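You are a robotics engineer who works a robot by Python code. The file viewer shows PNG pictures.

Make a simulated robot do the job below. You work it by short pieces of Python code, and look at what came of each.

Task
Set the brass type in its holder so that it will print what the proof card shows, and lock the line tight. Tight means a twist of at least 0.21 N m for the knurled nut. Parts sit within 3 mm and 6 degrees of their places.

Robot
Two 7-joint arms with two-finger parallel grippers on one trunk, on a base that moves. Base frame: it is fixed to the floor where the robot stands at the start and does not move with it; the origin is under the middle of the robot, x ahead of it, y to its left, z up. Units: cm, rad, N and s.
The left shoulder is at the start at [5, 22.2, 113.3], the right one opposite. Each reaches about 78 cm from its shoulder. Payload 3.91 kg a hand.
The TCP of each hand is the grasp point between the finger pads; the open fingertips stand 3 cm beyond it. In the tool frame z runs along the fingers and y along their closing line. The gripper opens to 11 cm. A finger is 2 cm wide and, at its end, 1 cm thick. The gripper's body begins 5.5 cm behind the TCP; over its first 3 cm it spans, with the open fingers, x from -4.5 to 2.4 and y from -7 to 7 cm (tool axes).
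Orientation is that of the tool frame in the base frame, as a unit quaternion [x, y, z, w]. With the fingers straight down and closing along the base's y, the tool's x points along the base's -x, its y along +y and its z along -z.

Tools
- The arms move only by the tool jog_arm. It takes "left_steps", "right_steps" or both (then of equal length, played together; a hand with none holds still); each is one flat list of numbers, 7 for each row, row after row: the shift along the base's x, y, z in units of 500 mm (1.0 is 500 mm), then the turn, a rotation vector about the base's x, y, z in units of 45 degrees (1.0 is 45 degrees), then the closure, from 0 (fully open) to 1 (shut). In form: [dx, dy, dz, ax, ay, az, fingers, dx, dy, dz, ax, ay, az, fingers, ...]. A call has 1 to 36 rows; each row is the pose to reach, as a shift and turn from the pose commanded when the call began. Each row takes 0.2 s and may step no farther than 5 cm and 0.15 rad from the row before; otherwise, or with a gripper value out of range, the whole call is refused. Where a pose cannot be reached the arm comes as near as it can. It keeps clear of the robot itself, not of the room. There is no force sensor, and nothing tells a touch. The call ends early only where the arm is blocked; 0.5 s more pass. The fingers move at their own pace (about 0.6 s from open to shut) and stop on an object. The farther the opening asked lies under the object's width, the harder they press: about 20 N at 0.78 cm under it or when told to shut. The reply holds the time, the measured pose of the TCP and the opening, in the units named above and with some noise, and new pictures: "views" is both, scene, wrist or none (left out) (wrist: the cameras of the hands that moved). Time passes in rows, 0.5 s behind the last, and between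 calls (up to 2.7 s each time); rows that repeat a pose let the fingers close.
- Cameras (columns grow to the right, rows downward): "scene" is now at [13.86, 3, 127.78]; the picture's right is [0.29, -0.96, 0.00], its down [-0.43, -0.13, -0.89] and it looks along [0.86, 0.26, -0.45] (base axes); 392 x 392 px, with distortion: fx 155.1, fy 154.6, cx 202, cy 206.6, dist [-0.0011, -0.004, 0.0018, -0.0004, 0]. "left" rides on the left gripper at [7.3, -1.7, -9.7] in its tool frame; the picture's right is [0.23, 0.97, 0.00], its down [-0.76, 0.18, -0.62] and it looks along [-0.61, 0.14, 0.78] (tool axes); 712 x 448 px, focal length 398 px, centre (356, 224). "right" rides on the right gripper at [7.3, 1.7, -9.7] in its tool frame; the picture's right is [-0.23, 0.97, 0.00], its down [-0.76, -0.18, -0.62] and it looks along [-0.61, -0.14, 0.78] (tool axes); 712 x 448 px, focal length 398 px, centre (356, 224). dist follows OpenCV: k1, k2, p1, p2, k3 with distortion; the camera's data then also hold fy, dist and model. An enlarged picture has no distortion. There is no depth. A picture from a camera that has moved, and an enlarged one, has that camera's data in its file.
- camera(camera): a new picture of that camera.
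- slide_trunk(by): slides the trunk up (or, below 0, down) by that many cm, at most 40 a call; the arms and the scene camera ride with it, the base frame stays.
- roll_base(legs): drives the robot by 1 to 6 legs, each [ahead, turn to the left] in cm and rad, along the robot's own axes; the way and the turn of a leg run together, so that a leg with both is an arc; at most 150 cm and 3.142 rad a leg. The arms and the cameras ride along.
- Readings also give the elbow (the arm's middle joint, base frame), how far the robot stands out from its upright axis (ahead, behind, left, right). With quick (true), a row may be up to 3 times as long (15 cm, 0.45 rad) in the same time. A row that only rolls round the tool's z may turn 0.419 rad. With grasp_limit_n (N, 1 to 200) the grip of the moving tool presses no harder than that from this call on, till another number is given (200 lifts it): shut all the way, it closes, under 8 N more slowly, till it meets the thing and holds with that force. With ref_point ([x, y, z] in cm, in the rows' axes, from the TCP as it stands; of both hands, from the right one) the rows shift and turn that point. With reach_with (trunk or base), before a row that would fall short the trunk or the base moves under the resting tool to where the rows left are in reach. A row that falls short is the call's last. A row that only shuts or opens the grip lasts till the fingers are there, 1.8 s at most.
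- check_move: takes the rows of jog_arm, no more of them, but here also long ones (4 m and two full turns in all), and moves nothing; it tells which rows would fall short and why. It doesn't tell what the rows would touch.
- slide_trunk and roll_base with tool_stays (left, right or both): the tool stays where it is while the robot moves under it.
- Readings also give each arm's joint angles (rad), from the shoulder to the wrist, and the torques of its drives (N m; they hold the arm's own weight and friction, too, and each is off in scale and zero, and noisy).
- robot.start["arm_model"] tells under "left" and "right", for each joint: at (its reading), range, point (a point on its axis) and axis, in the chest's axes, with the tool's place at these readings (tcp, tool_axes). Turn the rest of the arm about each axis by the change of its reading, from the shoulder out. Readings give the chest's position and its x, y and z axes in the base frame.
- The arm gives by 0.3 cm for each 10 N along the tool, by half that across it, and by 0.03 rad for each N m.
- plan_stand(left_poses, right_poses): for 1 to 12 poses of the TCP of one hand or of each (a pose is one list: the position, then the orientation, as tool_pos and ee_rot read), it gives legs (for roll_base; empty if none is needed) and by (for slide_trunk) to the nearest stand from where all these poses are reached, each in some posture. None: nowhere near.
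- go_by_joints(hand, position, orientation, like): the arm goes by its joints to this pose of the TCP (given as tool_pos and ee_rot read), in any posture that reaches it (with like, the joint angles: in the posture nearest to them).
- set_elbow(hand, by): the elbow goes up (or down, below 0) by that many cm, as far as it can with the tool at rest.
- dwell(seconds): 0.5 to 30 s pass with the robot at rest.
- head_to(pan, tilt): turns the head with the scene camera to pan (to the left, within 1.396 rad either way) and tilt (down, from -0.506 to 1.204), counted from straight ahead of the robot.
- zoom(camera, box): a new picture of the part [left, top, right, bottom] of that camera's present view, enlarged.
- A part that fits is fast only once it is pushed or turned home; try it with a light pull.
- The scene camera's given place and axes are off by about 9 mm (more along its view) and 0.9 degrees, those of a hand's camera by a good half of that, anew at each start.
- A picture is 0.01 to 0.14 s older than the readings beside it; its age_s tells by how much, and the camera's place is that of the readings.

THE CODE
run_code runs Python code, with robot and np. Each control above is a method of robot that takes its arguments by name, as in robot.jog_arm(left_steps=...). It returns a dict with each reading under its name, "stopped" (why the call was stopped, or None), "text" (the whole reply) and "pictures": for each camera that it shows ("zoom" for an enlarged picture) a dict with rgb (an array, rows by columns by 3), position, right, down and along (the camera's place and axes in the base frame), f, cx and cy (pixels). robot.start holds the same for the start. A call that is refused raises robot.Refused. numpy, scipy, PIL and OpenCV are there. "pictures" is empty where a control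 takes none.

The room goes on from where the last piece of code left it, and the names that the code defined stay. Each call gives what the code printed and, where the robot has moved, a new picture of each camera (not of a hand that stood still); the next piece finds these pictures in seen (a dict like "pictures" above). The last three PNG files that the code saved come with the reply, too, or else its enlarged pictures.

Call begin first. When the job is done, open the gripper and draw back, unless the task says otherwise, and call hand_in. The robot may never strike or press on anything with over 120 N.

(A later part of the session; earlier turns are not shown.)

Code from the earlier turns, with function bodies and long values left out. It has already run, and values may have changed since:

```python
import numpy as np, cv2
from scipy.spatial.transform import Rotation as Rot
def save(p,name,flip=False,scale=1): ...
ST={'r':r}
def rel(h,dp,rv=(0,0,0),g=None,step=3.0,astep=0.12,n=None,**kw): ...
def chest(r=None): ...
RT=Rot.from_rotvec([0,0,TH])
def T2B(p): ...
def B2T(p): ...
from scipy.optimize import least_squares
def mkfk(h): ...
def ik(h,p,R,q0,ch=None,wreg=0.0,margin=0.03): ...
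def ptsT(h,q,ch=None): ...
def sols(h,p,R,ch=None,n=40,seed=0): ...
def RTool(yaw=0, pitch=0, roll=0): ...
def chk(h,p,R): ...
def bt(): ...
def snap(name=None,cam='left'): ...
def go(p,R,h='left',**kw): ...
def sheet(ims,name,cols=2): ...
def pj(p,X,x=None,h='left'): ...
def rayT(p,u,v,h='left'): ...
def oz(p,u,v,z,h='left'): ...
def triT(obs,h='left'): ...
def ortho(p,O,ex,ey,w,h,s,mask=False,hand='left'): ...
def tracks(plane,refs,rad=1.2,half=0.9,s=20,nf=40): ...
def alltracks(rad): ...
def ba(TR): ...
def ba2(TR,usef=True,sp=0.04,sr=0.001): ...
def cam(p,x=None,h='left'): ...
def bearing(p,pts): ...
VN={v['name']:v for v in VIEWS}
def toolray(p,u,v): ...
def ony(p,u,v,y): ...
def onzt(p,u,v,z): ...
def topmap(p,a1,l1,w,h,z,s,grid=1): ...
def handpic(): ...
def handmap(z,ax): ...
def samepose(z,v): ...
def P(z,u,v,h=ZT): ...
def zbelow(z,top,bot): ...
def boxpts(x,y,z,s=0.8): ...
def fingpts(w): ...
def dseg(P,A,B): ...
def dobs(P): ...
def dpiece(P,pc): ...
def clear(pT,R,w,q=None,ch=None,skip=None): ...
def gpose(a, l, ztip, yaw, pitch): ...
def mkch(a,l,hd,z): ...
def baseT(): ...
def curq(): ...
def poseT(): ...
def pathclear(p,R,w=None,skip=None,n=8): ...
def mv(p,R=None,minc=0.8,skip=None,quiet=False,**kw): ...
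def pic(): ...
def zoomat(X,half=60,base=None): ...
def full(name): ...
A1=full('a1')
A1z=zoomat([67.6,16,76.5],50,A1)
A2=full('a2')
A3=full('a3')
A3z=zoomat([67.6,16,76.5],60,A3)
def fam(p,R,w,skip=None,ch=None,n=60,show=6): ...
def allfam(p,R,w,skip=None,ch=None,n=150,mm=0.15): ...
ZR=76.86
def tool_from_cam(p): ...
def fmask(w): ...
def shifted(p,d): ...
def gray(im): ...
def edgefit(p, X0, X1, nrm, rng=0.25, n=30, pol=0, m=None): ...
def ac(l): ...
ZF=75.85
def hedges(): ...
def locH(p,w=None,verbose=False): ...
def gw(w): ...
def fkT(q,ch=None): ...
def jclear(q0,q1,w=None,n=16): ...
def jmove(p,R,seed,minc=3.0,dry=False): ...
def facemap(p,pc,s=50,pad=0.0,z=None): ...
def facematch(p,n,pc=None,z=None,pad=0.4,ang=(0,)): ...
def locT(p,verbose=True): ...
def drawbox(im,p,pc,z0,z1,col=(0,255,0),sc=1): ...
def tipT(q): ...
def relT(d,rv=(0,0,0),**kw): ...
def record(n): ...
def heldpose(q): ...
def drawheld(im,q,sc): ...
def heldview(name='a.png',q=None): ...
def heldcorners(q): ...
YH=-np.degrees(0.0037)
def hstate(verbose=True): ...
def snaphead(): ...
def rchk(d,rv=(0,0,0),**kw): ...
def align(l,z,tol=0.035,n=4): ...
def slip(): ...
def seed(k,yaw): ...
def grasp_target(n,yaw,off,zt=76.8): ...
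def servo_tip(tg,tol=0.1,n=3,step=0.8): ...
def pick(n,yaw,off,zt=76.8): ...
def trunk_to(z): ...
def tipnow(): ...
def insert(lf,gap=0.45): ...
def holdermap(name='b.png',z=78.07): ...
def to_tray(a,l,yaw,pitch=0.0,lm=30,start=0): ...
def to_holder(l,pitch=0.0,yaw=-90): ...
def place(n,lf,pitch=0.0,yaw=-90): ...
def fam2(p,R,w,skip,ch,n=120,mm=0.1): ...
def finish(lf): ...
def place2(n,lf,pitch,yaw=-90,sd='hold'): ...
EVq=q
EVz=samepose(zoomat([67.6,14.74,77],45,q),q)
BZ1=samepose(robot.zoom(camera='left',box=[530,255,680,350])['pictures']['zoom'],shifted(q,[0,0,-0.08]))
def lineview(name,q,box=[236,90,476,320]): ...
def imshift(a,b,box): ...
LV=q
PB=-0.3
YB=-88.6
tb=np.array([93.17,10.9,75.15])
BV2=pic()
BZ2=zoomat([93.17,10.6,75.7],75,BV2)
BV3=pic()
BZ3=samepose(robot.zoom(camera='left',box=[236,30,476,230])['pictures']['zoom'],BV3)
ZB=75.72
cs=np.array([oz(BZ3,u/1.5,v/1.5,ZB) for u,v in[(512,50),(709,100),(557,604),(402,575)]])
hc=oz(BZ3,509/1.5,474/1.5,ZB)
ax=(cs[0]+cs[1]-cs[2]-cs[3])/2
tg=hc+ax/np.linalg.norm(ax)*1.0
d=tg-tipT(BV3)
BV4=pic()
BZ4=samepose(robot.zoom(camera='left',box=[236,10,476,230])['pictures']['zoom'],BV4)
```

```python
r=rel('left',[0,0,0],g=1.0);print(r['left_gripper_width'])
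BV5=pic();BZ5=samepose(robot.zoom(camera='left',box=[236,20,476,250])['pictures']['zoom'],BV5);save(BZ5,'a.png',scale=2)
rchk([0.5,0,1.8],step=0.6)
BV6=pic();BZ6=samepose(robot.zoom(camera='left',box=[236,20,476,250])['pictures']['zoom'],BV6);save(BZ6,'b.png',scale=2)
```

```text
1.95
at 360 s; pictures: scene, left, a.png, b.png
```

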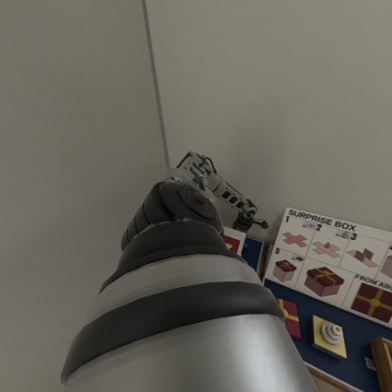

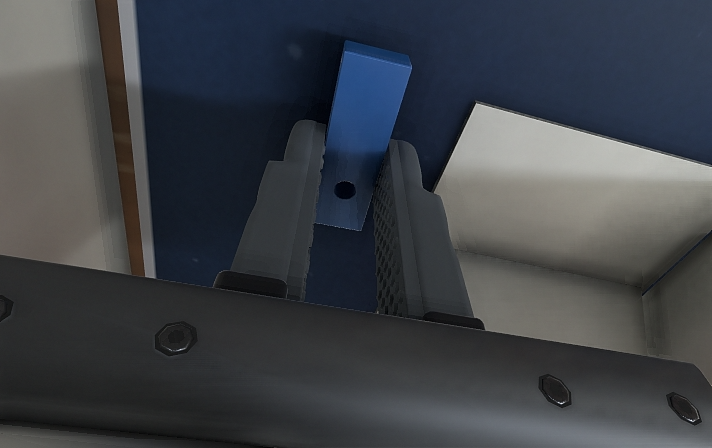

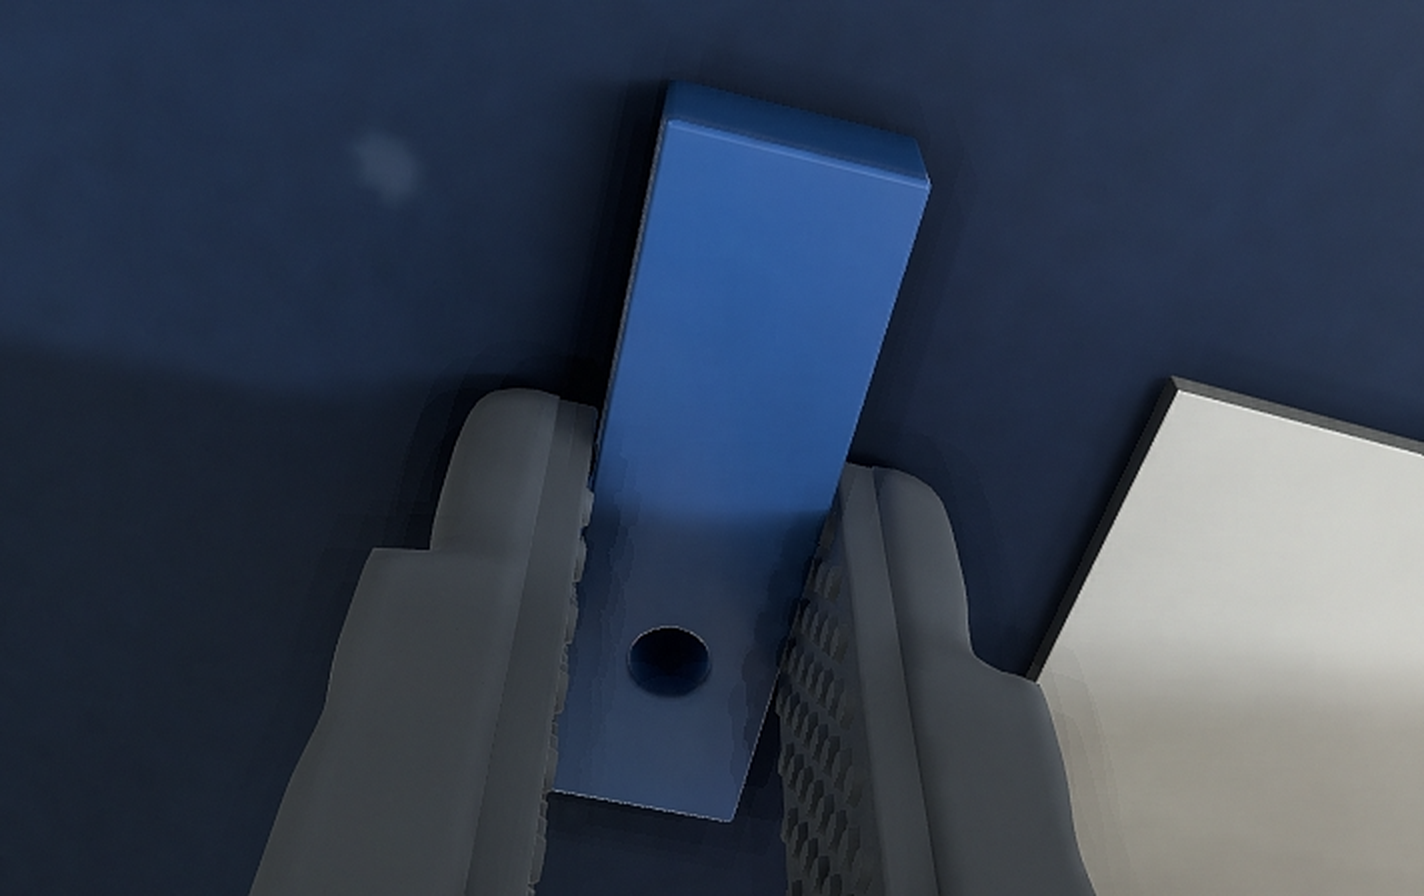

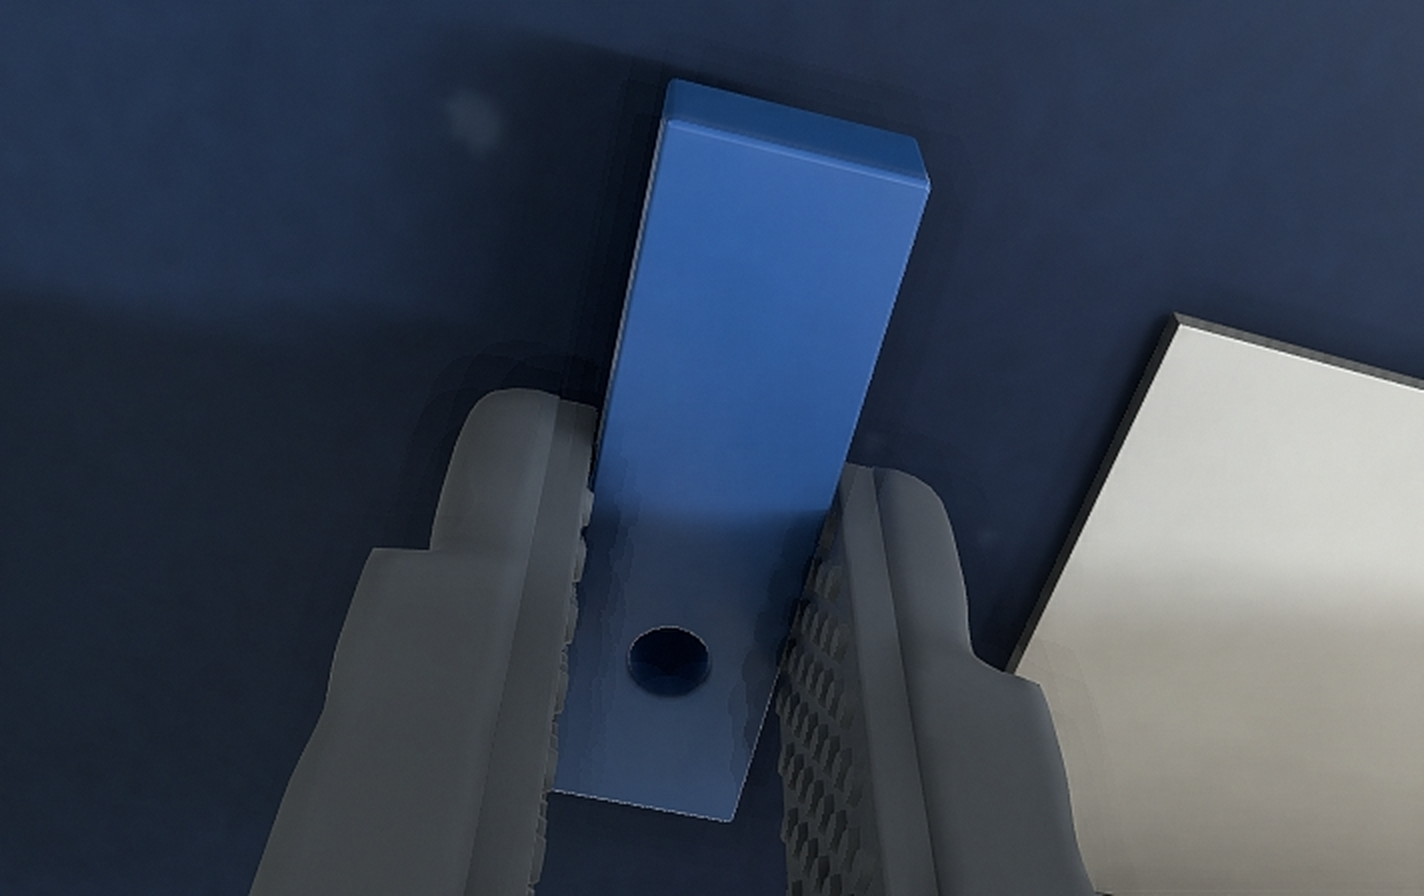

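```python
p_,R_=tool_from_cam(BV5);Rt=RT.inv()*R_
def totool(X): return Rt.inv().apply(X-p_)
cs=np.array([totool(oz(BZ5,u/2,v/2,ZB)) for u,v in[(664,121),(931,184),(734,822),(552,791)]]);hc=totool(oz(BZ5,669/2,661/2,ZB))
print(cs,hc,'up',Rt.inv().apply([0,0,1]))
print('bottom end',[totool(oz(BZ5,u/2,v/2,ZB-1)) for u,v in[(671,78),(917,138)]])
up=Rt.inv().apply([0,0,1]);up[1]=0;up/=np.linalg.norm(up)
# block frame: y toward the long end (= tool +x), z up
yb=np.array([up[2],0,-up[0]]);yb*=np.sign(yb[0]);BLK=dict(c=hc,R=Rot.from_matrix(np.array([np.cross(yb,up),yb,up]).T))
def blkpose(q):
    p,R=tool_from_cam(q);Rt=RT.inv()*R;return p+Rt.apply(BLK['c']),Rt*BLK['R']
mv(*gpose(94.9,11,80,YB,0),step=1.5);mv(*gpose(95,14,84,YB,0),step=1.5);mv(*gpose(95,16,99,YB,0),step=2.5)
jmove(*gpose(84,27,99.5,-60,0),[0.5,2.3,-1.35,2.0,-1.05,0.75,-0.7],minc=3.0)
jmove(*gpose(78,27,97,30,0),[0.1,2.4,-1.35,2.2,-0.7,0.35,0.65],minc=3.5)
jmove(*gpose(73,25,91,90,0),seed('mid',90),minc=3.5)
jmove(*gpose(67.6,15.8,81.3,90+YH,0),[0.1,1.7,-1.3,2.35,0.5,-0.75,0.5],minc=3.5)
```

```text
[[ 3.556 -0.98   2.514]
 [ 3.576  1.004  2.518]
 [-2.668  1.053  2.526]
 [-2.696 -0.741  2.522]] [-0.961  0.034  2.521] up [-0.001  0.002 -1.   ]
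bottom end [array([ 3.591, -0.964,  3.514]), array([3.604, 0.988, 3.518])]
at [94.893 11.088 83.35 ] err [-0.01  0.09  0.15] q [ 0.95  1.38 -1.61  1.38 -1.55  0.91 -0.66] elb [ 79.  27. 120.] chestz 124.25 {'back': 3.56, 'left': 20.39, 'card': 2.27, 'strut': 3.32, 'card2': 3.91, 'pcs': 9.0}
at [94.989 13.856 87.16 ] err [-0.01 -0.14 -0.04] q [ 0.98  1.51 -1.57  1.47 -1.55  0.98 -0.69] elb [ 77.  30. 122.] chestz 124.25 {'back': 3.48, 'left': 17.61, 'card': 2.35, 'strut': 3.6, 'card2': 4.04, 'pcs': 9.0}
at [ 94.779  16.058 102.24 ] err [-0.22  0.06  0.04] q [ 1.14  1.75 -1.31  1.65 -1.51  1.41 -0.74] elb [ 74.  35. 126.] chestz 123.92 {'back': 3.65, 'left': 12.9, 'card': 8.54, 'strut': 10.43, 'card2': 6.45, 'pcs': 9.0}
jat [ 83.958  26.864 103.18 ] q [ 0.45  2.36 -1.29  2.04 -1.03  0.76 -0.58] want [ 0.46  2.36 -1.29  2.04 -1.05  0.76 -0.58] t 367.3 None {'back': 3.57, 'left': 10.15, 'card': 4.51, 'strut': 7.59, 'card2': 6.45, 'pcs': 9.0, 'zmin': np.float64(100.4)}
jat [ 77.875  27.009 100.41 ] q [ 0.06  2.47 -1.35  2.25 -0.69  0.32  0.69] want [ 0.05  2.46 -1.34  2.24 -0.69  0.3   0.7 ] t 369.4 None {'back': 11.66, 'left': 13.42, 'card': 6.58, 'strut': 10.8, 'card2': 19.1, 'pcs': 9.0, 'zmin': np.float64(100.2)}
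jat [72.967 25.04  94.31 ] q [-0.24  2.31 -1.27  2.38 -0.18 -0.1   1.29] want [-0.27  2.3  -1.25  2.37 -0.27 -0.1   1.38] t 370.8 None {'back': 17.59, 'left': 19.76, 'card': 7.8, 'strut': 11.51, 'card2': 21.75, 'pcs': 9.0, 'zmin': np.float64(94.2)}
jat [67.553 15.709 84.78 ] q [ 0.02  1.69 -1.22  2.38  0.55 -0.76  0.52] want [ 0.1   1.67 -1.3   2.37  0.54 -0.77  0.51] t 373.2 None {'back': 20.61, 'left': 15.4, 'card': 6.68, 'strut': 9.59, 'card2': 14.86, 'pcs': 9.0, 'zmin': np.float64(84.5)}
at 373 s; pictures: scene, left
```

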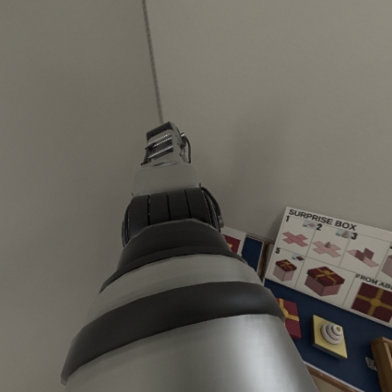

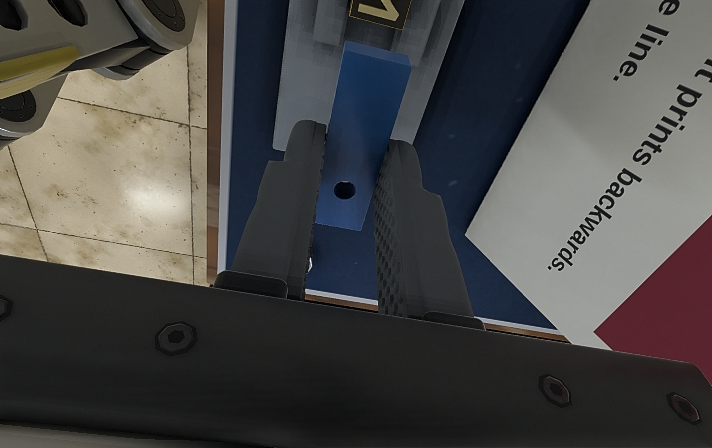

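```python
q1=locH(A1,8.8,True);q3=locH(A3,8.8,True)
obs=[(samepose(A1z,q1),333,397),(samepose(A3z,q3),494,306),(EVz,308,231)]
print('stud',triT(obs),'plate end',[round(12.2+edgefit(v,[64.8,12.2,ZF],[66.3,12.2,ZF],[0,1,0],pol=1)[0],3) for v in(q1,q3,EVq,VN['h1'],VN['h0'],VN['h5'] if False else VN['h1'])])
print('M right edge',19.42+edgefit(LV,[67,19.42,77.96],[67.3,19.42,77.96],[0,1,0],rng=0.15)[0] if edgefit(LV,[67,19.42,77.96],[67.3,19.42,77.96],[0,1,0],rng=0.15) else None)
STUD=np.array([67.59,14.74,77.85])
def bstate(show=None):
    v=pic();q=locH(v,verbose=True);c,R=blkpose(q);b=c+R.apply([0,0,-1]);e=R.as_euler('xyz',degrees=True)-[0,0,YH];en=b+R.apply([0,4.54,0])
    mm=facematch(q,'M',(ac(20.5),20.5,0,2.2),z=78.07)
    print('hole bottom',b,'rel stud',b-STUD,'end off',round(en[0]-ac(en[1]),3),'end l',en[1].round(2),'euler',e.round(2),'M',round(mm[0],2),mm[1][:2])
    if show:
        z=samepose(robot.zoom(camera='left',box=[236,0,476,250])['pictures']['zoom'],q);im=cv2.resize(z['rgb'],None,fx=2,fy=2,interpolation=cv2.INTER_CUBIC)
        def pl(X,col,cl=True):cv2.polylines(im,[(pj(z,np.array(X))*2*8-4).astype(np.int32)],cl,col,1,cv2.LINE_AA,3)
        th=np.linspace(0,6.28,24);circ=np.c_[np.cos(th),np.sin(th),0*th]
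        pl(c+R.apply(circ*0.375),(0,255,0));pl(c+R.apply([[-1,4.54,0],[1,4.54,0],[1,-1.7,0],[-1,-1.7,0]]),(0,255,0));pl(STUD+circ*0.3,(255,0,0))
        pl([[ac(12.2)+i*3.42,l,ZF] for i,l in((-1,22),(-1,12.2),(1,12.2),(1,22))],(255,255,0),False)
        for s in(1,-1):pl([[ac(18)+s*o,l,ZR] for o,l in((2.23,22),(2.23,18.01),(1.15,18.01),(1.15,22))],(255,255,0),False)
        pl([[ac(20)+i,l,77.96] for i,l in((-1,21.6),(-1,19.42),(1,19.42),(1,21.6))],(255,255,0))
        save(im,show)
    return q,b,e
q,b,e=bstate()
rchk(STUD+[0,0,0.9]-b,step=0.8)
q,b,e=bstate('a.png')
```

```text
loc [-0.038  0.113 -0.052] n 25 res 0.013
loc [-0.074  0.058 -0.045] n 17 res 0.022
stud (array([67.593, 14.763, 78.065]), [0.029, 0.022, 0.013]) plate end [np.float64(12.189), np.float64(12.209), np.float64(12.176), np.float64(12.173), np.float64(12.169), np.float64(12.173)]
M right edge 19.409284610908944
loc [-0.08   0.068  0.086] n 9 res 0.007
hole bottom [67.541 14.882 81.296] rel stud [-0.049  0.142  3.446] end off -0.067 end l 19.42 euler [0.18 0.01 0.19] M 0.48 [0.06 0.  ]
loc [-0.046  0.    -0.063] n 7 res 0.002
hole bottom [67.647 14.714 78.729] rel stud [ 0.057 -0.026  0.879] end off 0.034 end l 19.25 euler [0.22 0.09 0.25] M 0.5 [ 0.04 -0.04]
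at 375 s; pictures: scene, left, a.png
```

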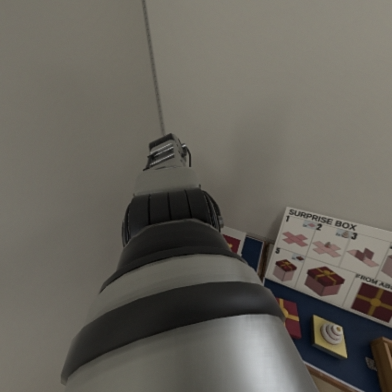

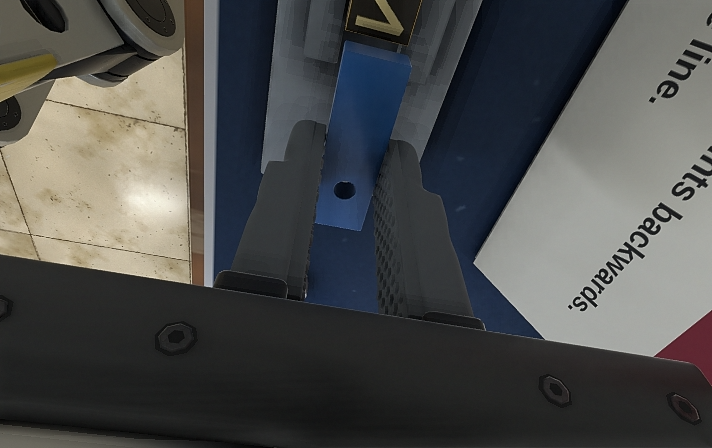

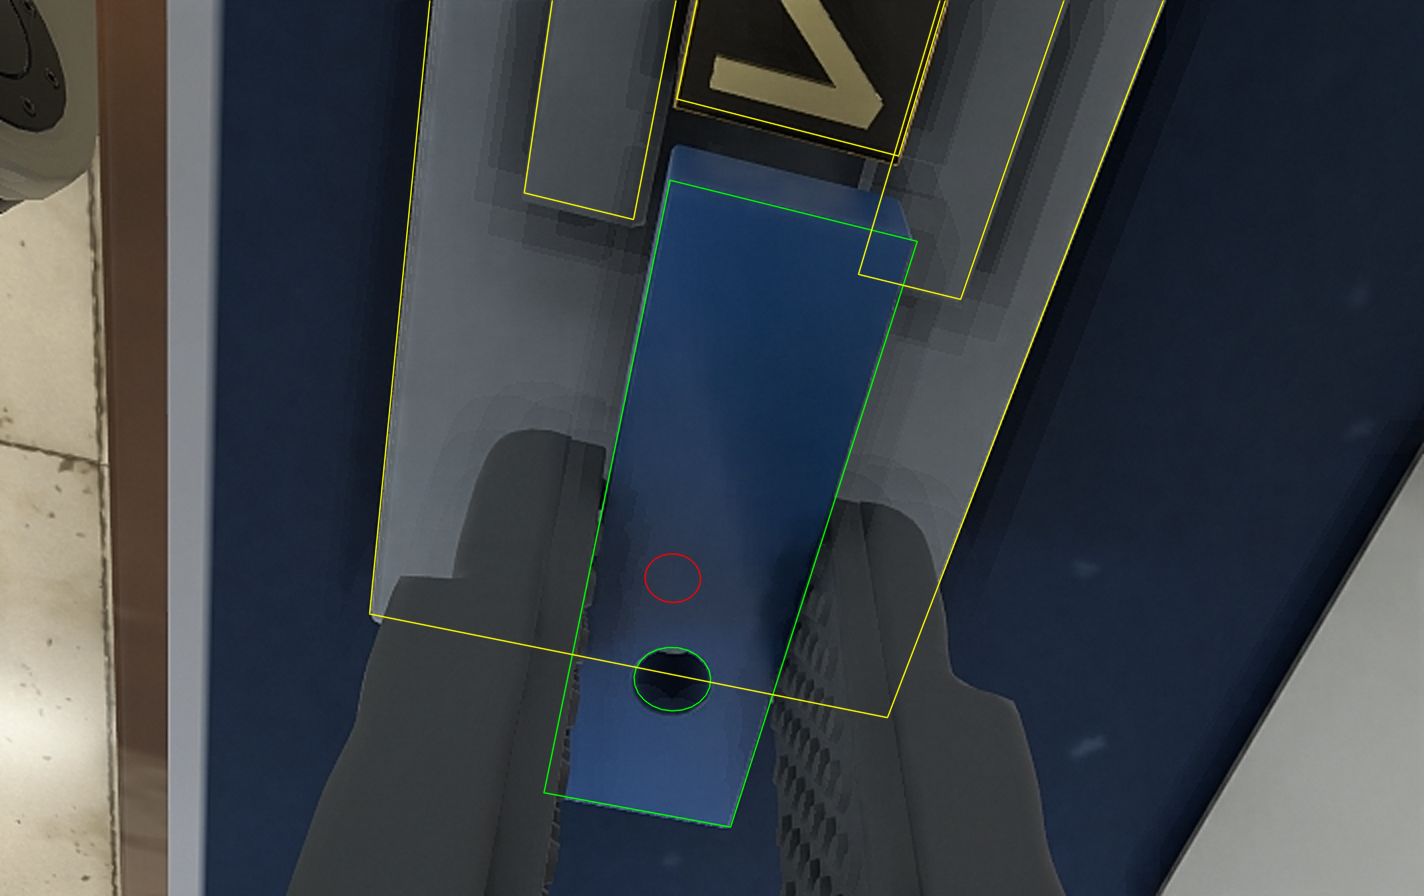

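```python
STUD=np.array([67.593,14.76,78.06])
def medge(q): 
    e=edgefit(q,[67.1,19.62,78.07],[68.1,19.62,78.07],[0,1,0],rng=0.25,pol=1);return 19.62+e[0]
ME=medge(LV);print('M leg edge',ME,medge(q))
_locH=locH
def locH2(v,verbose=True):
    q=_locH(v,verbose=verbose);d=ME-medge(q)
    if verbose:print('l corr',round(d,3))
    return shifted(q,[0,d,0]) if abs(d)<0.3 else q
locH=locH2
for i in range(3):
    q,b,e=bstate();d=STUD+[0,0,0.3]-b
    if np.abs(d[:2]).max()<0.045 and abs(d[2])<0.15:break
    rchk(d,step=0.3)
q,b,e=bstate();BI0=pic()
if np.abs((STUD-b)[:2]).max()<0.08:
    rchk([0,0,-0.7],step=0.15);q,b,e=bstate('a.png');print(imshift(BI0['rgb'],pic()['rgb'],(338,45,400,75)),ST['r']['left_joint torques'])
```

```text
M leg edge 19.64031149291317 19.589325913144275
loc [-0.046  0.    -0.063] n 7 res 0.002
l corr 0.051
hole bottom [67.647 14.765 78.729] rel stud [0.054 0.005 0.669] end off 0.034 end l 19.31 euler [0.22 0.09 0.25] M 0.5 [0.06 0.  ]
loc [-0.035  0.     0.02 ] n 7 res 0.004
l corr -0.004
hole bottom [67.557 14.694 78.359] rel stud [-0.036 -0.066  0.299] end off -0.056 end l 19.23 euler [0.1  0.09 0.26] M 0.51 [0.06 0.  ]
loc [-0.026  0.     0.011] n 7 res 0.006
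l corr 0.0
hole bottom [67.571 14.71  78.348] rel stud [-0.022 -0.05   0.288] end off -0.043 end l 19.25 euler [0.11 0.09 0.27] M 0.5 [0.06 0.  ]
loc [0.076 0.    0.095] n 7 res 0.009
l corr 0.154
hole bottom [67.642 14.853 78.306] rel stud [0.049 0.093 0.246] end off 0.032 end l 19.39 euler [0.23 0.1  0.22] M 0.52 [0.06 0.  ]
at 377 s; pictures: scene, left
```

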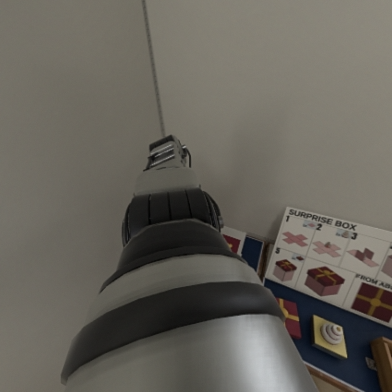

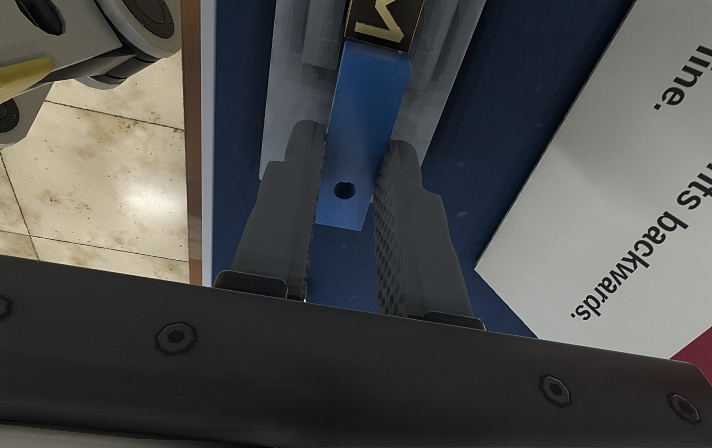

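```python
def okb(b): d=(b-STUD);return abs(d[0])<0.055 and -0.08<d[1]<0.03
for i in range(5):
    d=STUD+[0,-0.025,0.25]-b;rchk(d*[0.7,0.7,0.5],step=0.3);q,b,e=bstate()
    if okb(b):break
BI0=pic()
if okb(b):
    rchk([0,0,-0.65],step=0.15);q,b,e=bstate('a.png');print(imshift(BI0['rgb'],pic()['rgb'],(338,45,400,75)),ST['r']['left_joint torques'])
```

```text
loc [-0.046  0.     0.104] n 7 res 0.008
l corr 0.009
hole bottom [67.586 14.742 78.377] rel stud [-0.007 -0.018  0.317] end off -0.029 end l 19.28 euler [0.29 0.06 0.28] M 0.5 [0.04 0.  ]
loc [-0.101  0.    -0.003] n 7 res 0.006
l corr 0.089
hole bottom [67.589 14.775 77.72 ] rel stud [-0.004  0.015 -0.34 ] end off -0.014 end l 19.31 euler [0.22 0.09 0.13] M 0.56 [0.06 0.  ]
(0.91, -0.98, 5.21) [0.3, 8.87, 2.12, 2.76, -0.14, -0.05, 0.0]
at 378 s; pictures: scene, left, a.png
```

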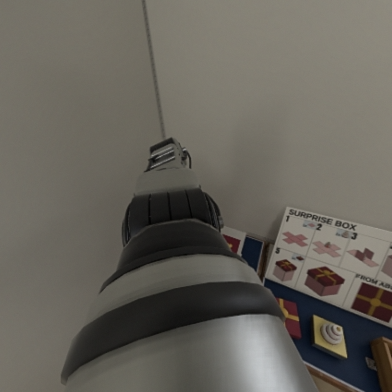

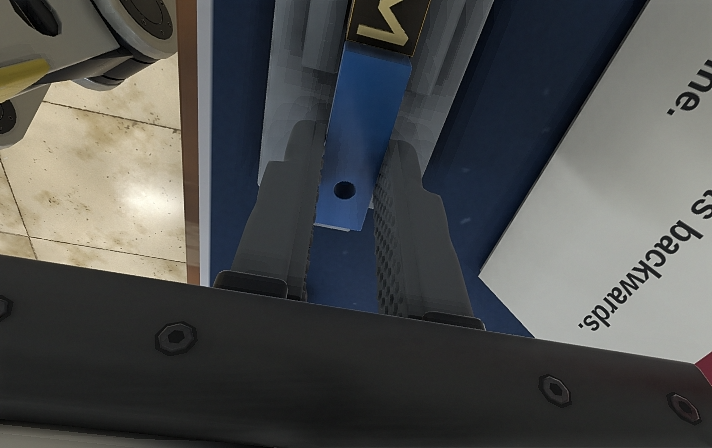

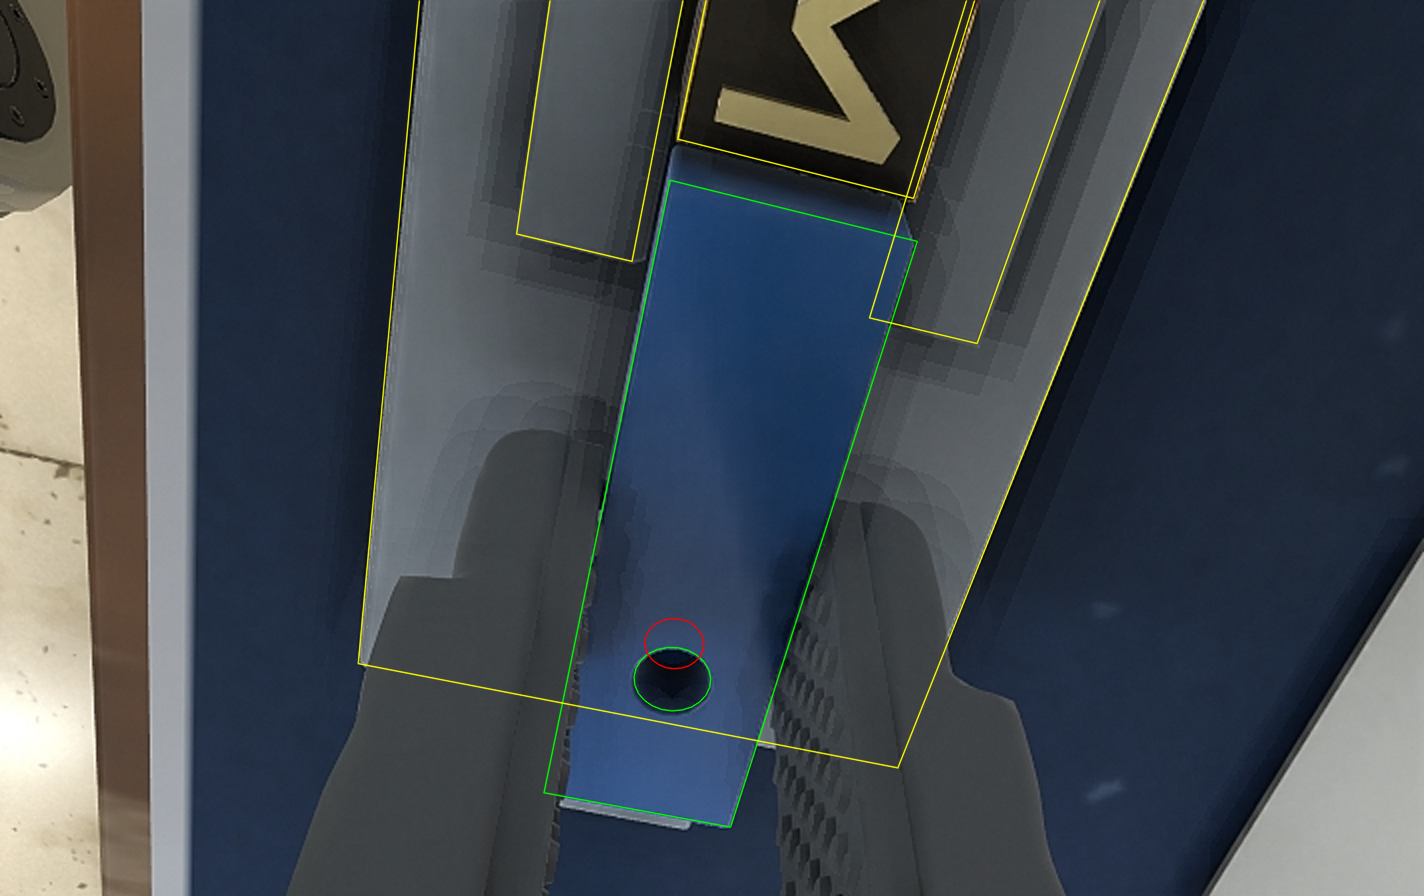

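```python
def blkshift(): return imshift(BI0['rgb'],pic()['rgb'],(322,205,368,236))
for zt in(77.05,76.55,75.93):
    d=np.array([np.clip(STUD[0]+0.01-b[0],-.04,.04),np.clip(14.76-b[1],-.04,.04),zt-b[2]]);rchk(d,step=0.15)
    q,b,e=bstate('a.png');print(ST['r']['left_joint torques'])
    if b[2]>zt+0.2:print('held up');break
```

```text
loc [-0.094  0.    -0.027] n 7 res 0.005
l corr 0.068
hole bottom [67.567 14.758 77.078] rel stud [-0.026 -0.002 -0.982] end off -0.048 end l 19.3 euler [0.14 0.06 0.28] M 0.61 [0.06 0.  ]
[0.46, 8.75, 2.26, 2.9, -0.17, -0.08, 0.04]
loc [0.004 0.    0.141] n 7 res 0.008
l corr 0.077
hole bottom [67.647 14.704 76.544] rel stud [ 0.054 -0.056 -1.516] end off 0.031 end l 19.24 euler [ 0.17 -0.04  0.3 ] M 0.61 [0.04 0.  ]
[0.73, 8.83, 2.37, 2.91, -0.06, -0.02, -0.01]
loc [-0.039  0.     0.024] n 8 res 0.006
l corr 0.142
hole bottom [67.617 14.777 75.917] rel stud [ 0.024  0.017 -2.143] end off 0.015 end l 19.32 euler [ 0.1  -0.03  0.12] M 0.68 [0.06 0.  ]
[0.32, 9.39, 2.1, 3.0, -0.05, 0.07, 0.02]
at 382 s; pictures: scene, left, a.png
```

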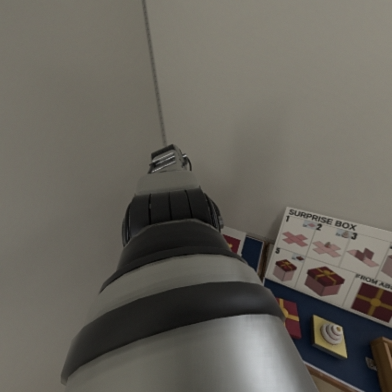

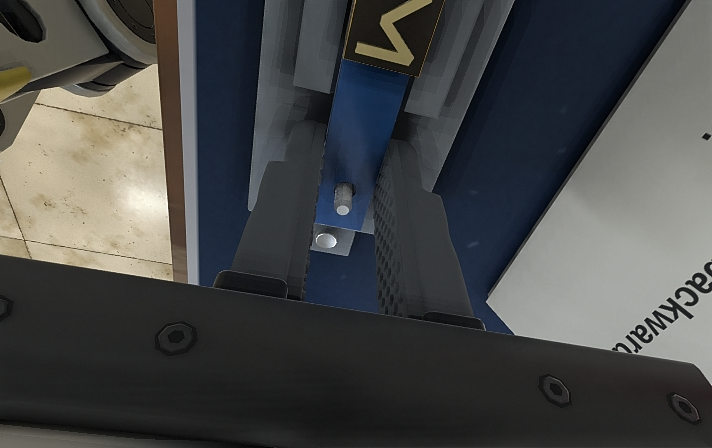

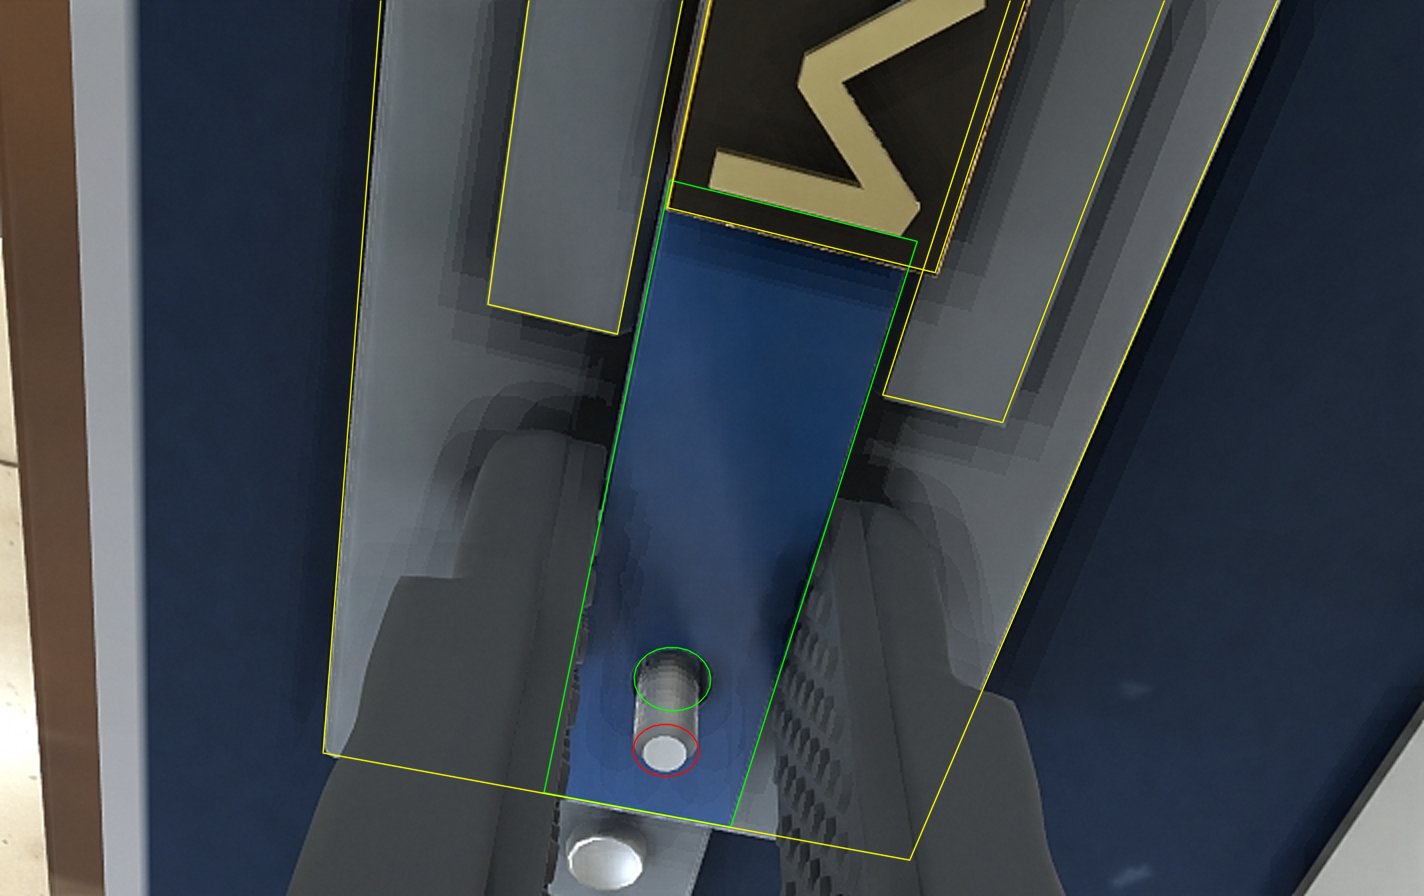

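```python
rchk([0,0.1,-0.05],step=0.1);q,b,e=bstate()
rel('left',[0,0,0],g=gw(3.4));rchk([0,0,3.8],step=1.0)
v=pic();q=locH(v);save(samepose(robot.zoom(camera='left',box=[236,0,476,200])['pictures']['zoom'],q),'a.png')
locH=_locH
for yaw in(90,-90,0,180):
    print(yaw);allfam(*gpose(66.1,4.1,75,yaw,0),3.4,n=50,mm=0.15)
```

```text
loc [-0.038  0.     0.027] n 8 res 0.006
l corr 0.141
hole bottom [67.617 14.779 75.919] rel stud [ 0.024  0.019 -2.141] end off 0.016 end l 19.32 euler [ 0.03 -0.02  0.09] M 0.68 [0.06 0.  ]
loc [0.005 0.209 0.085] n 8 res 0.01
l corr -0.066
90
   0.38 [ 0.29  1.16 -1.27  2.13  0.64 -1.12  0.45] [ 76.  27. 111.] 20.64 8.16 4.5
   0.38 [-0.5   0.36 -0.06  2.13  0.29 -1.59 -0.44] [53. 30. 99.] 18.02 8.16 4.5
   0.38 [ 0.79  1.16 -1.84  2.13  0.65 -1.    0.63] [ 79.  24. 114.] 24.36 8.16 4.5
   0.3 [-0.46 -0.1   0.22  2.13  0.01 -1.66 -0.91] [43. 22. 97.] 26.17 8.16 4.5
-90
   0.38 [ 0.62  1.17 -1.65  2.13  0.65 -1.04 -2.57] [ 78.  25. 113.] 22.99 8.16 4.5
   0.38 [-0.5   0.18  0.05  2.13  0.19 -1.63  2.53] [49. 27. 97.] 20.51 8.16 4.5
   0.32 [ 1.13  1.09 -2.24  2.13 -2.5   0.9   0.8 ] [ 81.  20. 116.] 28.01 8.16 4.5
   0.27 [-0.28  0.92 -0.55  2.13 -2.59  1.34  0.11] [ 68.  32. 106.] 16.35 8.16 4.5
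0
   0.38 [-0.41  0.74 -0.33  2.13  0.48 -1.44 -1.64] [ 63.  32. 103.] 15.71 6.6 5.16
   0.38 [ 0.69  1.17 -1.73  2.13  0.65 -1.02 -0.98] [ 78.  24. 114.] 23.51 6.6 5.16
   0.35 [-0.48 -0.01  0.17  2.13  0.06 -1.66 -2.39] [45. 24. 97.] 24.27 6.6 5.16
180
   0.39 [-0.29  0.92 -0.54  2.13  0.55 -1.34  1.68] [ 68.  32. 105.] 16.33 9.39 5.26
   0.39 [ 0.09  1.12 -1.03  2.13  0.62 -1.18  1.93] [ 74.  29. 110.] 19.18 9.39 5.26
   0.39 [ 0.49  1.17 -1.5   2.13  0.65 -1.07  2.09] [ 77.  26. 112.] 22.03 9.39 5.26
   0.38 [-0.49  0.39 -0.07  2.13  0.3  -1.58  1.16] [54. 30. 99.] 17.68 9.39 5.26
   0.38 [ 0.99  1.13 -2.08  2.13  0.65 -0.94  2.29] [ 80.  22. 115.] 26.36 9.39 5.26
   0.28 [-0.45 -0.12  0.23  2.13 -0.   -1.66  0.64] [43. 21. 97.] 26.68 9.39 5.26
at 385 s; pictures: scene, left, a.png
```

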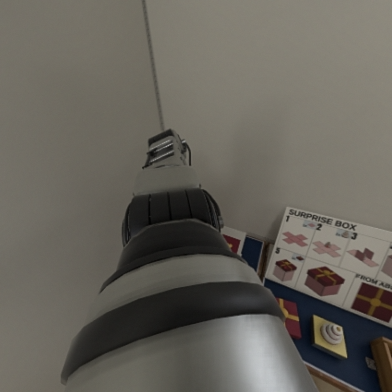

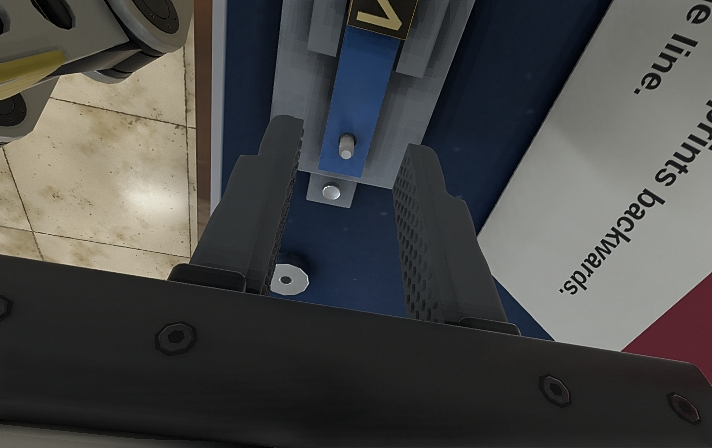

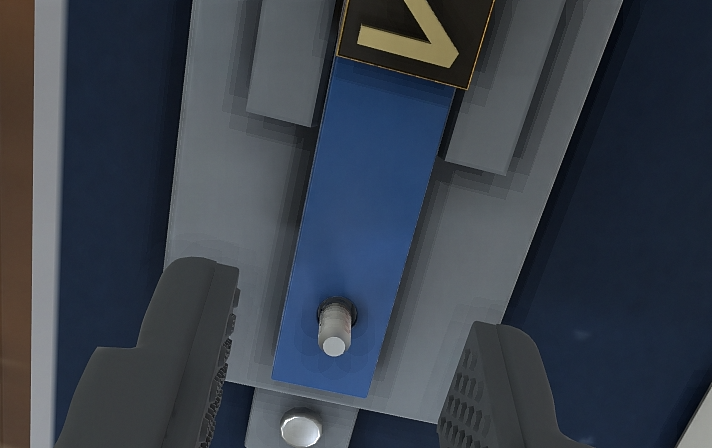

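```python
rel('left',[0,0,0],g=gw(4.0))
mv(*gpose(66.1,8.5,80,90,0))
NV1=pic();NV1q=locH(NV1,verbose=True);NZ1=samepose(zoomat([66.1,4.1,75.3],40,NV1),NV1q);save(NZ1,'a.png')
mv(*gpose(66.1,4.1,76.6,90,0),step=1.5)
NV2=pic();NZ2=samepose(zoomat([66.1,4.1,75.3],50,NV2),NV2);save(NZ2,'b.png')
```

```text
at [66.142  8.428 83.01 ] err [ 0.04 -0.07 -0.19] q [ 0.2   1.39 -1.21  2.34  0.64 -1.07  0.48] elb [ 76.  30. 117.] chestz 124.16 {'back': 20.14, 'left': 17.18, 'card': 8.46, 'strut': 14.99, 'card2': 8.68, 'pcs': 9.0}
loc [-0.119  0.052 -0.039] n 3 res 0.012
at [66.08   4.304 79.8  ] err [-0.02  0.2  -0.  ] q [ 0.25  1.19 -1.2   2.19  0.65 -1.16  0.44] elb [ 76.  28. 112.] chestz 124.15 {'back': 20.64, 'left': 19.83, 'card': 7.96, 'strut': 14.93, 'card2': 4.61, 'pcs': 9.0}
at 388 s; pictures: scene, left, a.png, b.png
```

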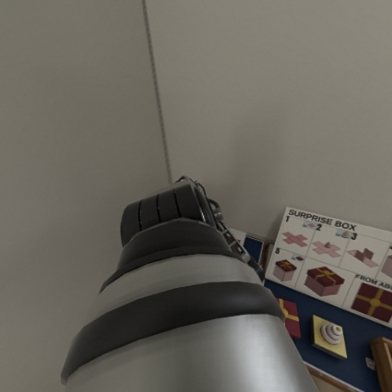

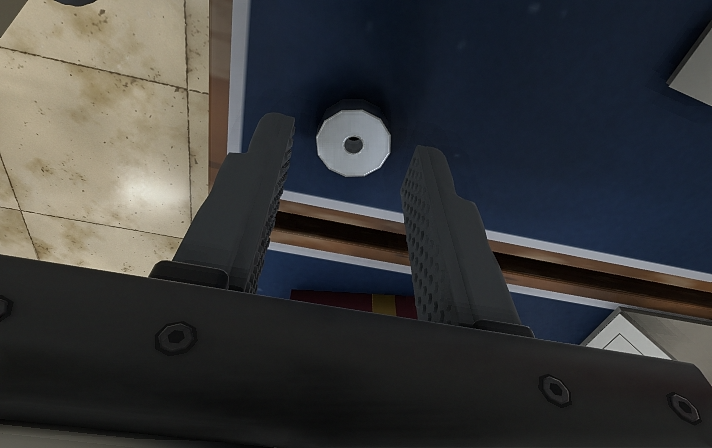

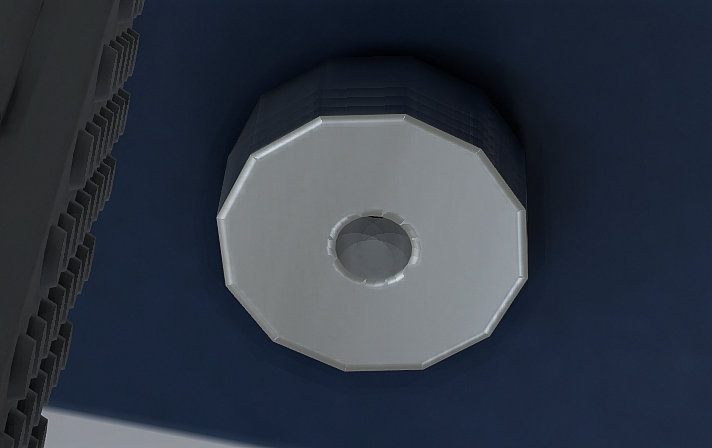

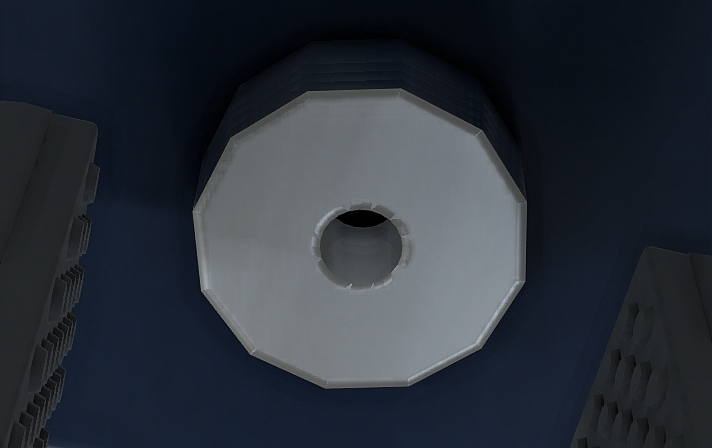

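```python
VT=[(305,91),(400,88),(482,130),(526,202),(525,280),(481,348),(408,386),(327,388),(251,353),(201,290),(193,210),(230,138)]
for zt in(75.5,75.6,75.7):
    Pn=np.array([oz(NZ2,*p,zt) for p in VT]);c=Pn.mean(0);r=np.linalg.norm((Pn-c)[:,:2],axis=1);an=np.degrees(np.arctan2(Pn[:,1]-c[1],Pn[:,0]-c[0]))
    print(zt,c,r.mean().round(3),r.std().round(3),(an%30).round(0),Pn[:2],[oz(NZ2,*p,74.7) for p in[(314,42),(400,39)]])
print('hole',np.linalg.norm(oz(NZ2,319,247,75.6)-oz(NZ2,402,247,75.6)),oz(NZ2,360.5,247,75.6),'tip',tipT(NV2))
print(triT([(NZ2,360.5,247),(NZ1,373.5,248),(locH(A3,8.8),625,159.5),(locH(A2,8.8),478,316.5)]))
```

```text
75.5 [66.145  4.025 75.5  ] 1.428 0.004 [ 1.  0.  0.  0.  1.  0. 30.  1.  0.  0. 30.  0.] [[65.41   5.256 75.5  ]
 [66.135  5.453 75.5  ]] [array([65.437,  5.343, 74.7  ]), array([66.12 ,  5.531, 74.7  ])]
75.6 [66.134  4.077 75.6  ] 1.418 0.004 [ 1.  0.  0.  0.  1.  0. 30.  1.  0.  0. 30.  0.] [[65.405  5.299 75.6  ]
 [66.125  5.495 75.6  ]] [array([65.437,  5.343, 74.7  ]), array([66.12 ,  5.531, 74.7  ])]
75.7 [66.124  4.129 75.7  ] 1.407 0.004 [ 1.  0.  0.  0.  1.  0. 30.  1.  0.  0. 30.  0.] [[65.4    5.341 75.7  ]
 [66.114  5.536 75.7  ]] [array([65.437,  5.343, 74.7  ]), array([66.12 ,  5.531, 74.7  ])]
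hole 0.6916205161132293 [66.133  4.073 75.6  ] tip [66.004  4.213 76.722]
(array([66.11 ,  4.197, 75.673]), [0.077, 0.022, 0.095, 0.049])
at 388 s; pictures: none, as the robot has not moved
```

```python
def nutfit(q,c0,zt,ph0=0.3,m=None,show=None):
    # fit centre of the nut's top face from its flats' edges
    c=np.array([c0[0],c0[1],zt],float)
    for rng in(0.3,0.12,0.08):
        A=[];b=[]
        for k in range(12):
            an=np.radians(ph0+15+30*k);n=np.array([np.cos(an),np.sin(an),0]);tt=np.array([-n[1],n[0],0])
            e=edgefit(q,c+n*1.36-tt*0.22,c+n*1.36+tt*0.22,n,rng,n=10,pol=-1,m=m)
            if e is None or abs(e[0])>rng-0.025:continue
            A.append([n[0],n[1],1]);b.append(e[0])
        A=np.array(A);b=np.array(b);s=least_squares(lambda d:np.r_[(A@d-b)/0.015,d[2]/0.02],np.zeros(3),loss='cauchy');c[:2]+=s.x[:2]
    return c,len(b),s.x[2],np.median(abs(A@s.x-b))
def zoomc(box=[266,90,446,230]):
    v=pic();return samepose(robot.zoom(camera='left',box=box)['pictures']['zoom'],v)
rchk([0.12,-0.08,-0.4],[0,0,np.radians(15.3)])
for i in range(4):
    z=zoomc();c,n,dr,rs=nutfit(z,[66.12,4.13],75.7);t=tipT(z);d=np.array([c[0],c[1],74.97])-t;print(c,n,round(dr,3),round(rs,3),'tip',t,'d',d)
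    if np.abs(d[:2]).max()<0.04 and abs(d[2])<0.08:break
    rchk(d*(1 if i==0 else 0.7),step=0.5)
save(z,'a.png');print((RT.inv()*tool_from_cam(z)[1]).as_matrix())
```

```text
[66.222  4.158 75.7  ] 12 0.01 0.001 tip [66.127  4.231 76.415] d [ 0.095 -0.074 -1.445]
[66.181  4.146 75.7  ] 12 0.008 0.001 tip [66.22   4.077 74.957] d [-0.039  0.068  0.013]
[66.262  4.179 75.7  ] 12 0.002 0.001 tip [66.26   4.163 74.907] d [0.002 0.016 0.063]
[[-0.259  0.966  0.   ]
 [ 0.966  0.259  0.   ]
 [ 0.     0.    -1.   ]]
at 390 s; pictures: scene, left, a.png
```

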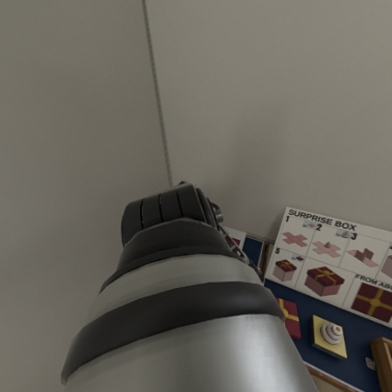

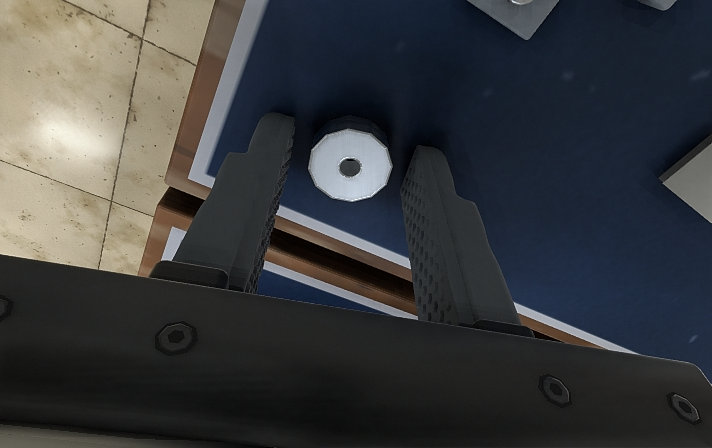

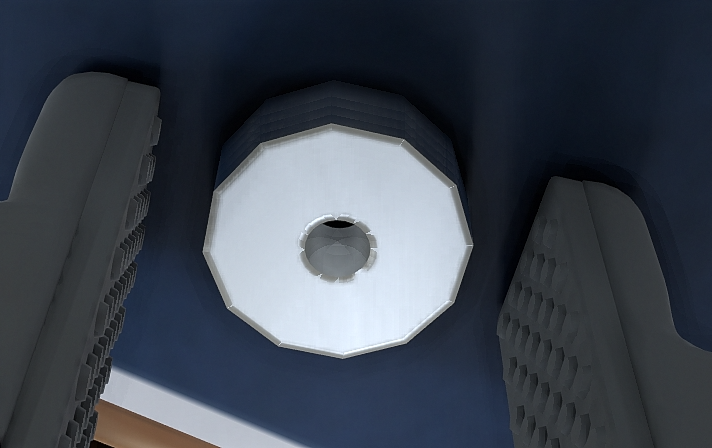

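```python
r=rel('left',[0,0,0],g=1.0);print(r['left_gripper_width'])
z=zoomc();c,n,dr,rs=nutfit(z,[66.26,4.18],75.7,m=None);p_,R_=tool_from_cam(z);Rt=RT.inv()*R_;NUT=Rt.inv().apply(c-p_);print(c,n,dr,rs,'nut top in tool',NUT)
NI0=pic()
rchk([0,0,2.5],step=1.0);mv(*gpose(66.5,6,80,105,0))
mv(*gpose(67.6,14.76,80,135,0),step=2)
print(imshift(NI0['rgb'],pic()['rgb'],(330,146,372,190)))
for yaw in(165,195,225):print(yaw,chk('left',T2B(gpose(67.6,14.76,79.2,yaw,0)[0]),gpose(67.6,14.76,79.2,yaw,0)[1]))
```

```text
2.72
[66.269  4.178 75.7  ] 12 -0.0012419932533240764 0.003982669660133163 nut top in tool [0.006 0.024 2.406]
at [66.476  6.085 83.19 ] err [-0.02  0.09 -0.01] q [ 0.2   1.31 -1.12  2.31  0.7  -1.16  0.7 ] elb [ 76.  30. 115.] chestz 124.15 {'back': 20.29, 'left': 18.03, 'card': 9.1, 'strut': 15.76, 'card2': 7.59, 'pcs': 9.0}
at [67.532 14.766 83.2  ] err [-0.07  0.01 -0.  ] q [ 0.    1.61 -1.18  2.34  0.55 -0.79  1.29] elb [ 76.  32. 123.] chestz 124.15 {'back': 20.29, 'left': 15.6, 'card': 7.95, 'strut': 12.8, 'card2': 14.08, 'pcs': 9.0}
(0.9, -0.12, 0.12)
165 every row is in reach
195 every row is in reach
225 every row is in reach
at 394 s; pictures: scene, left, 888_zoom.png
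```

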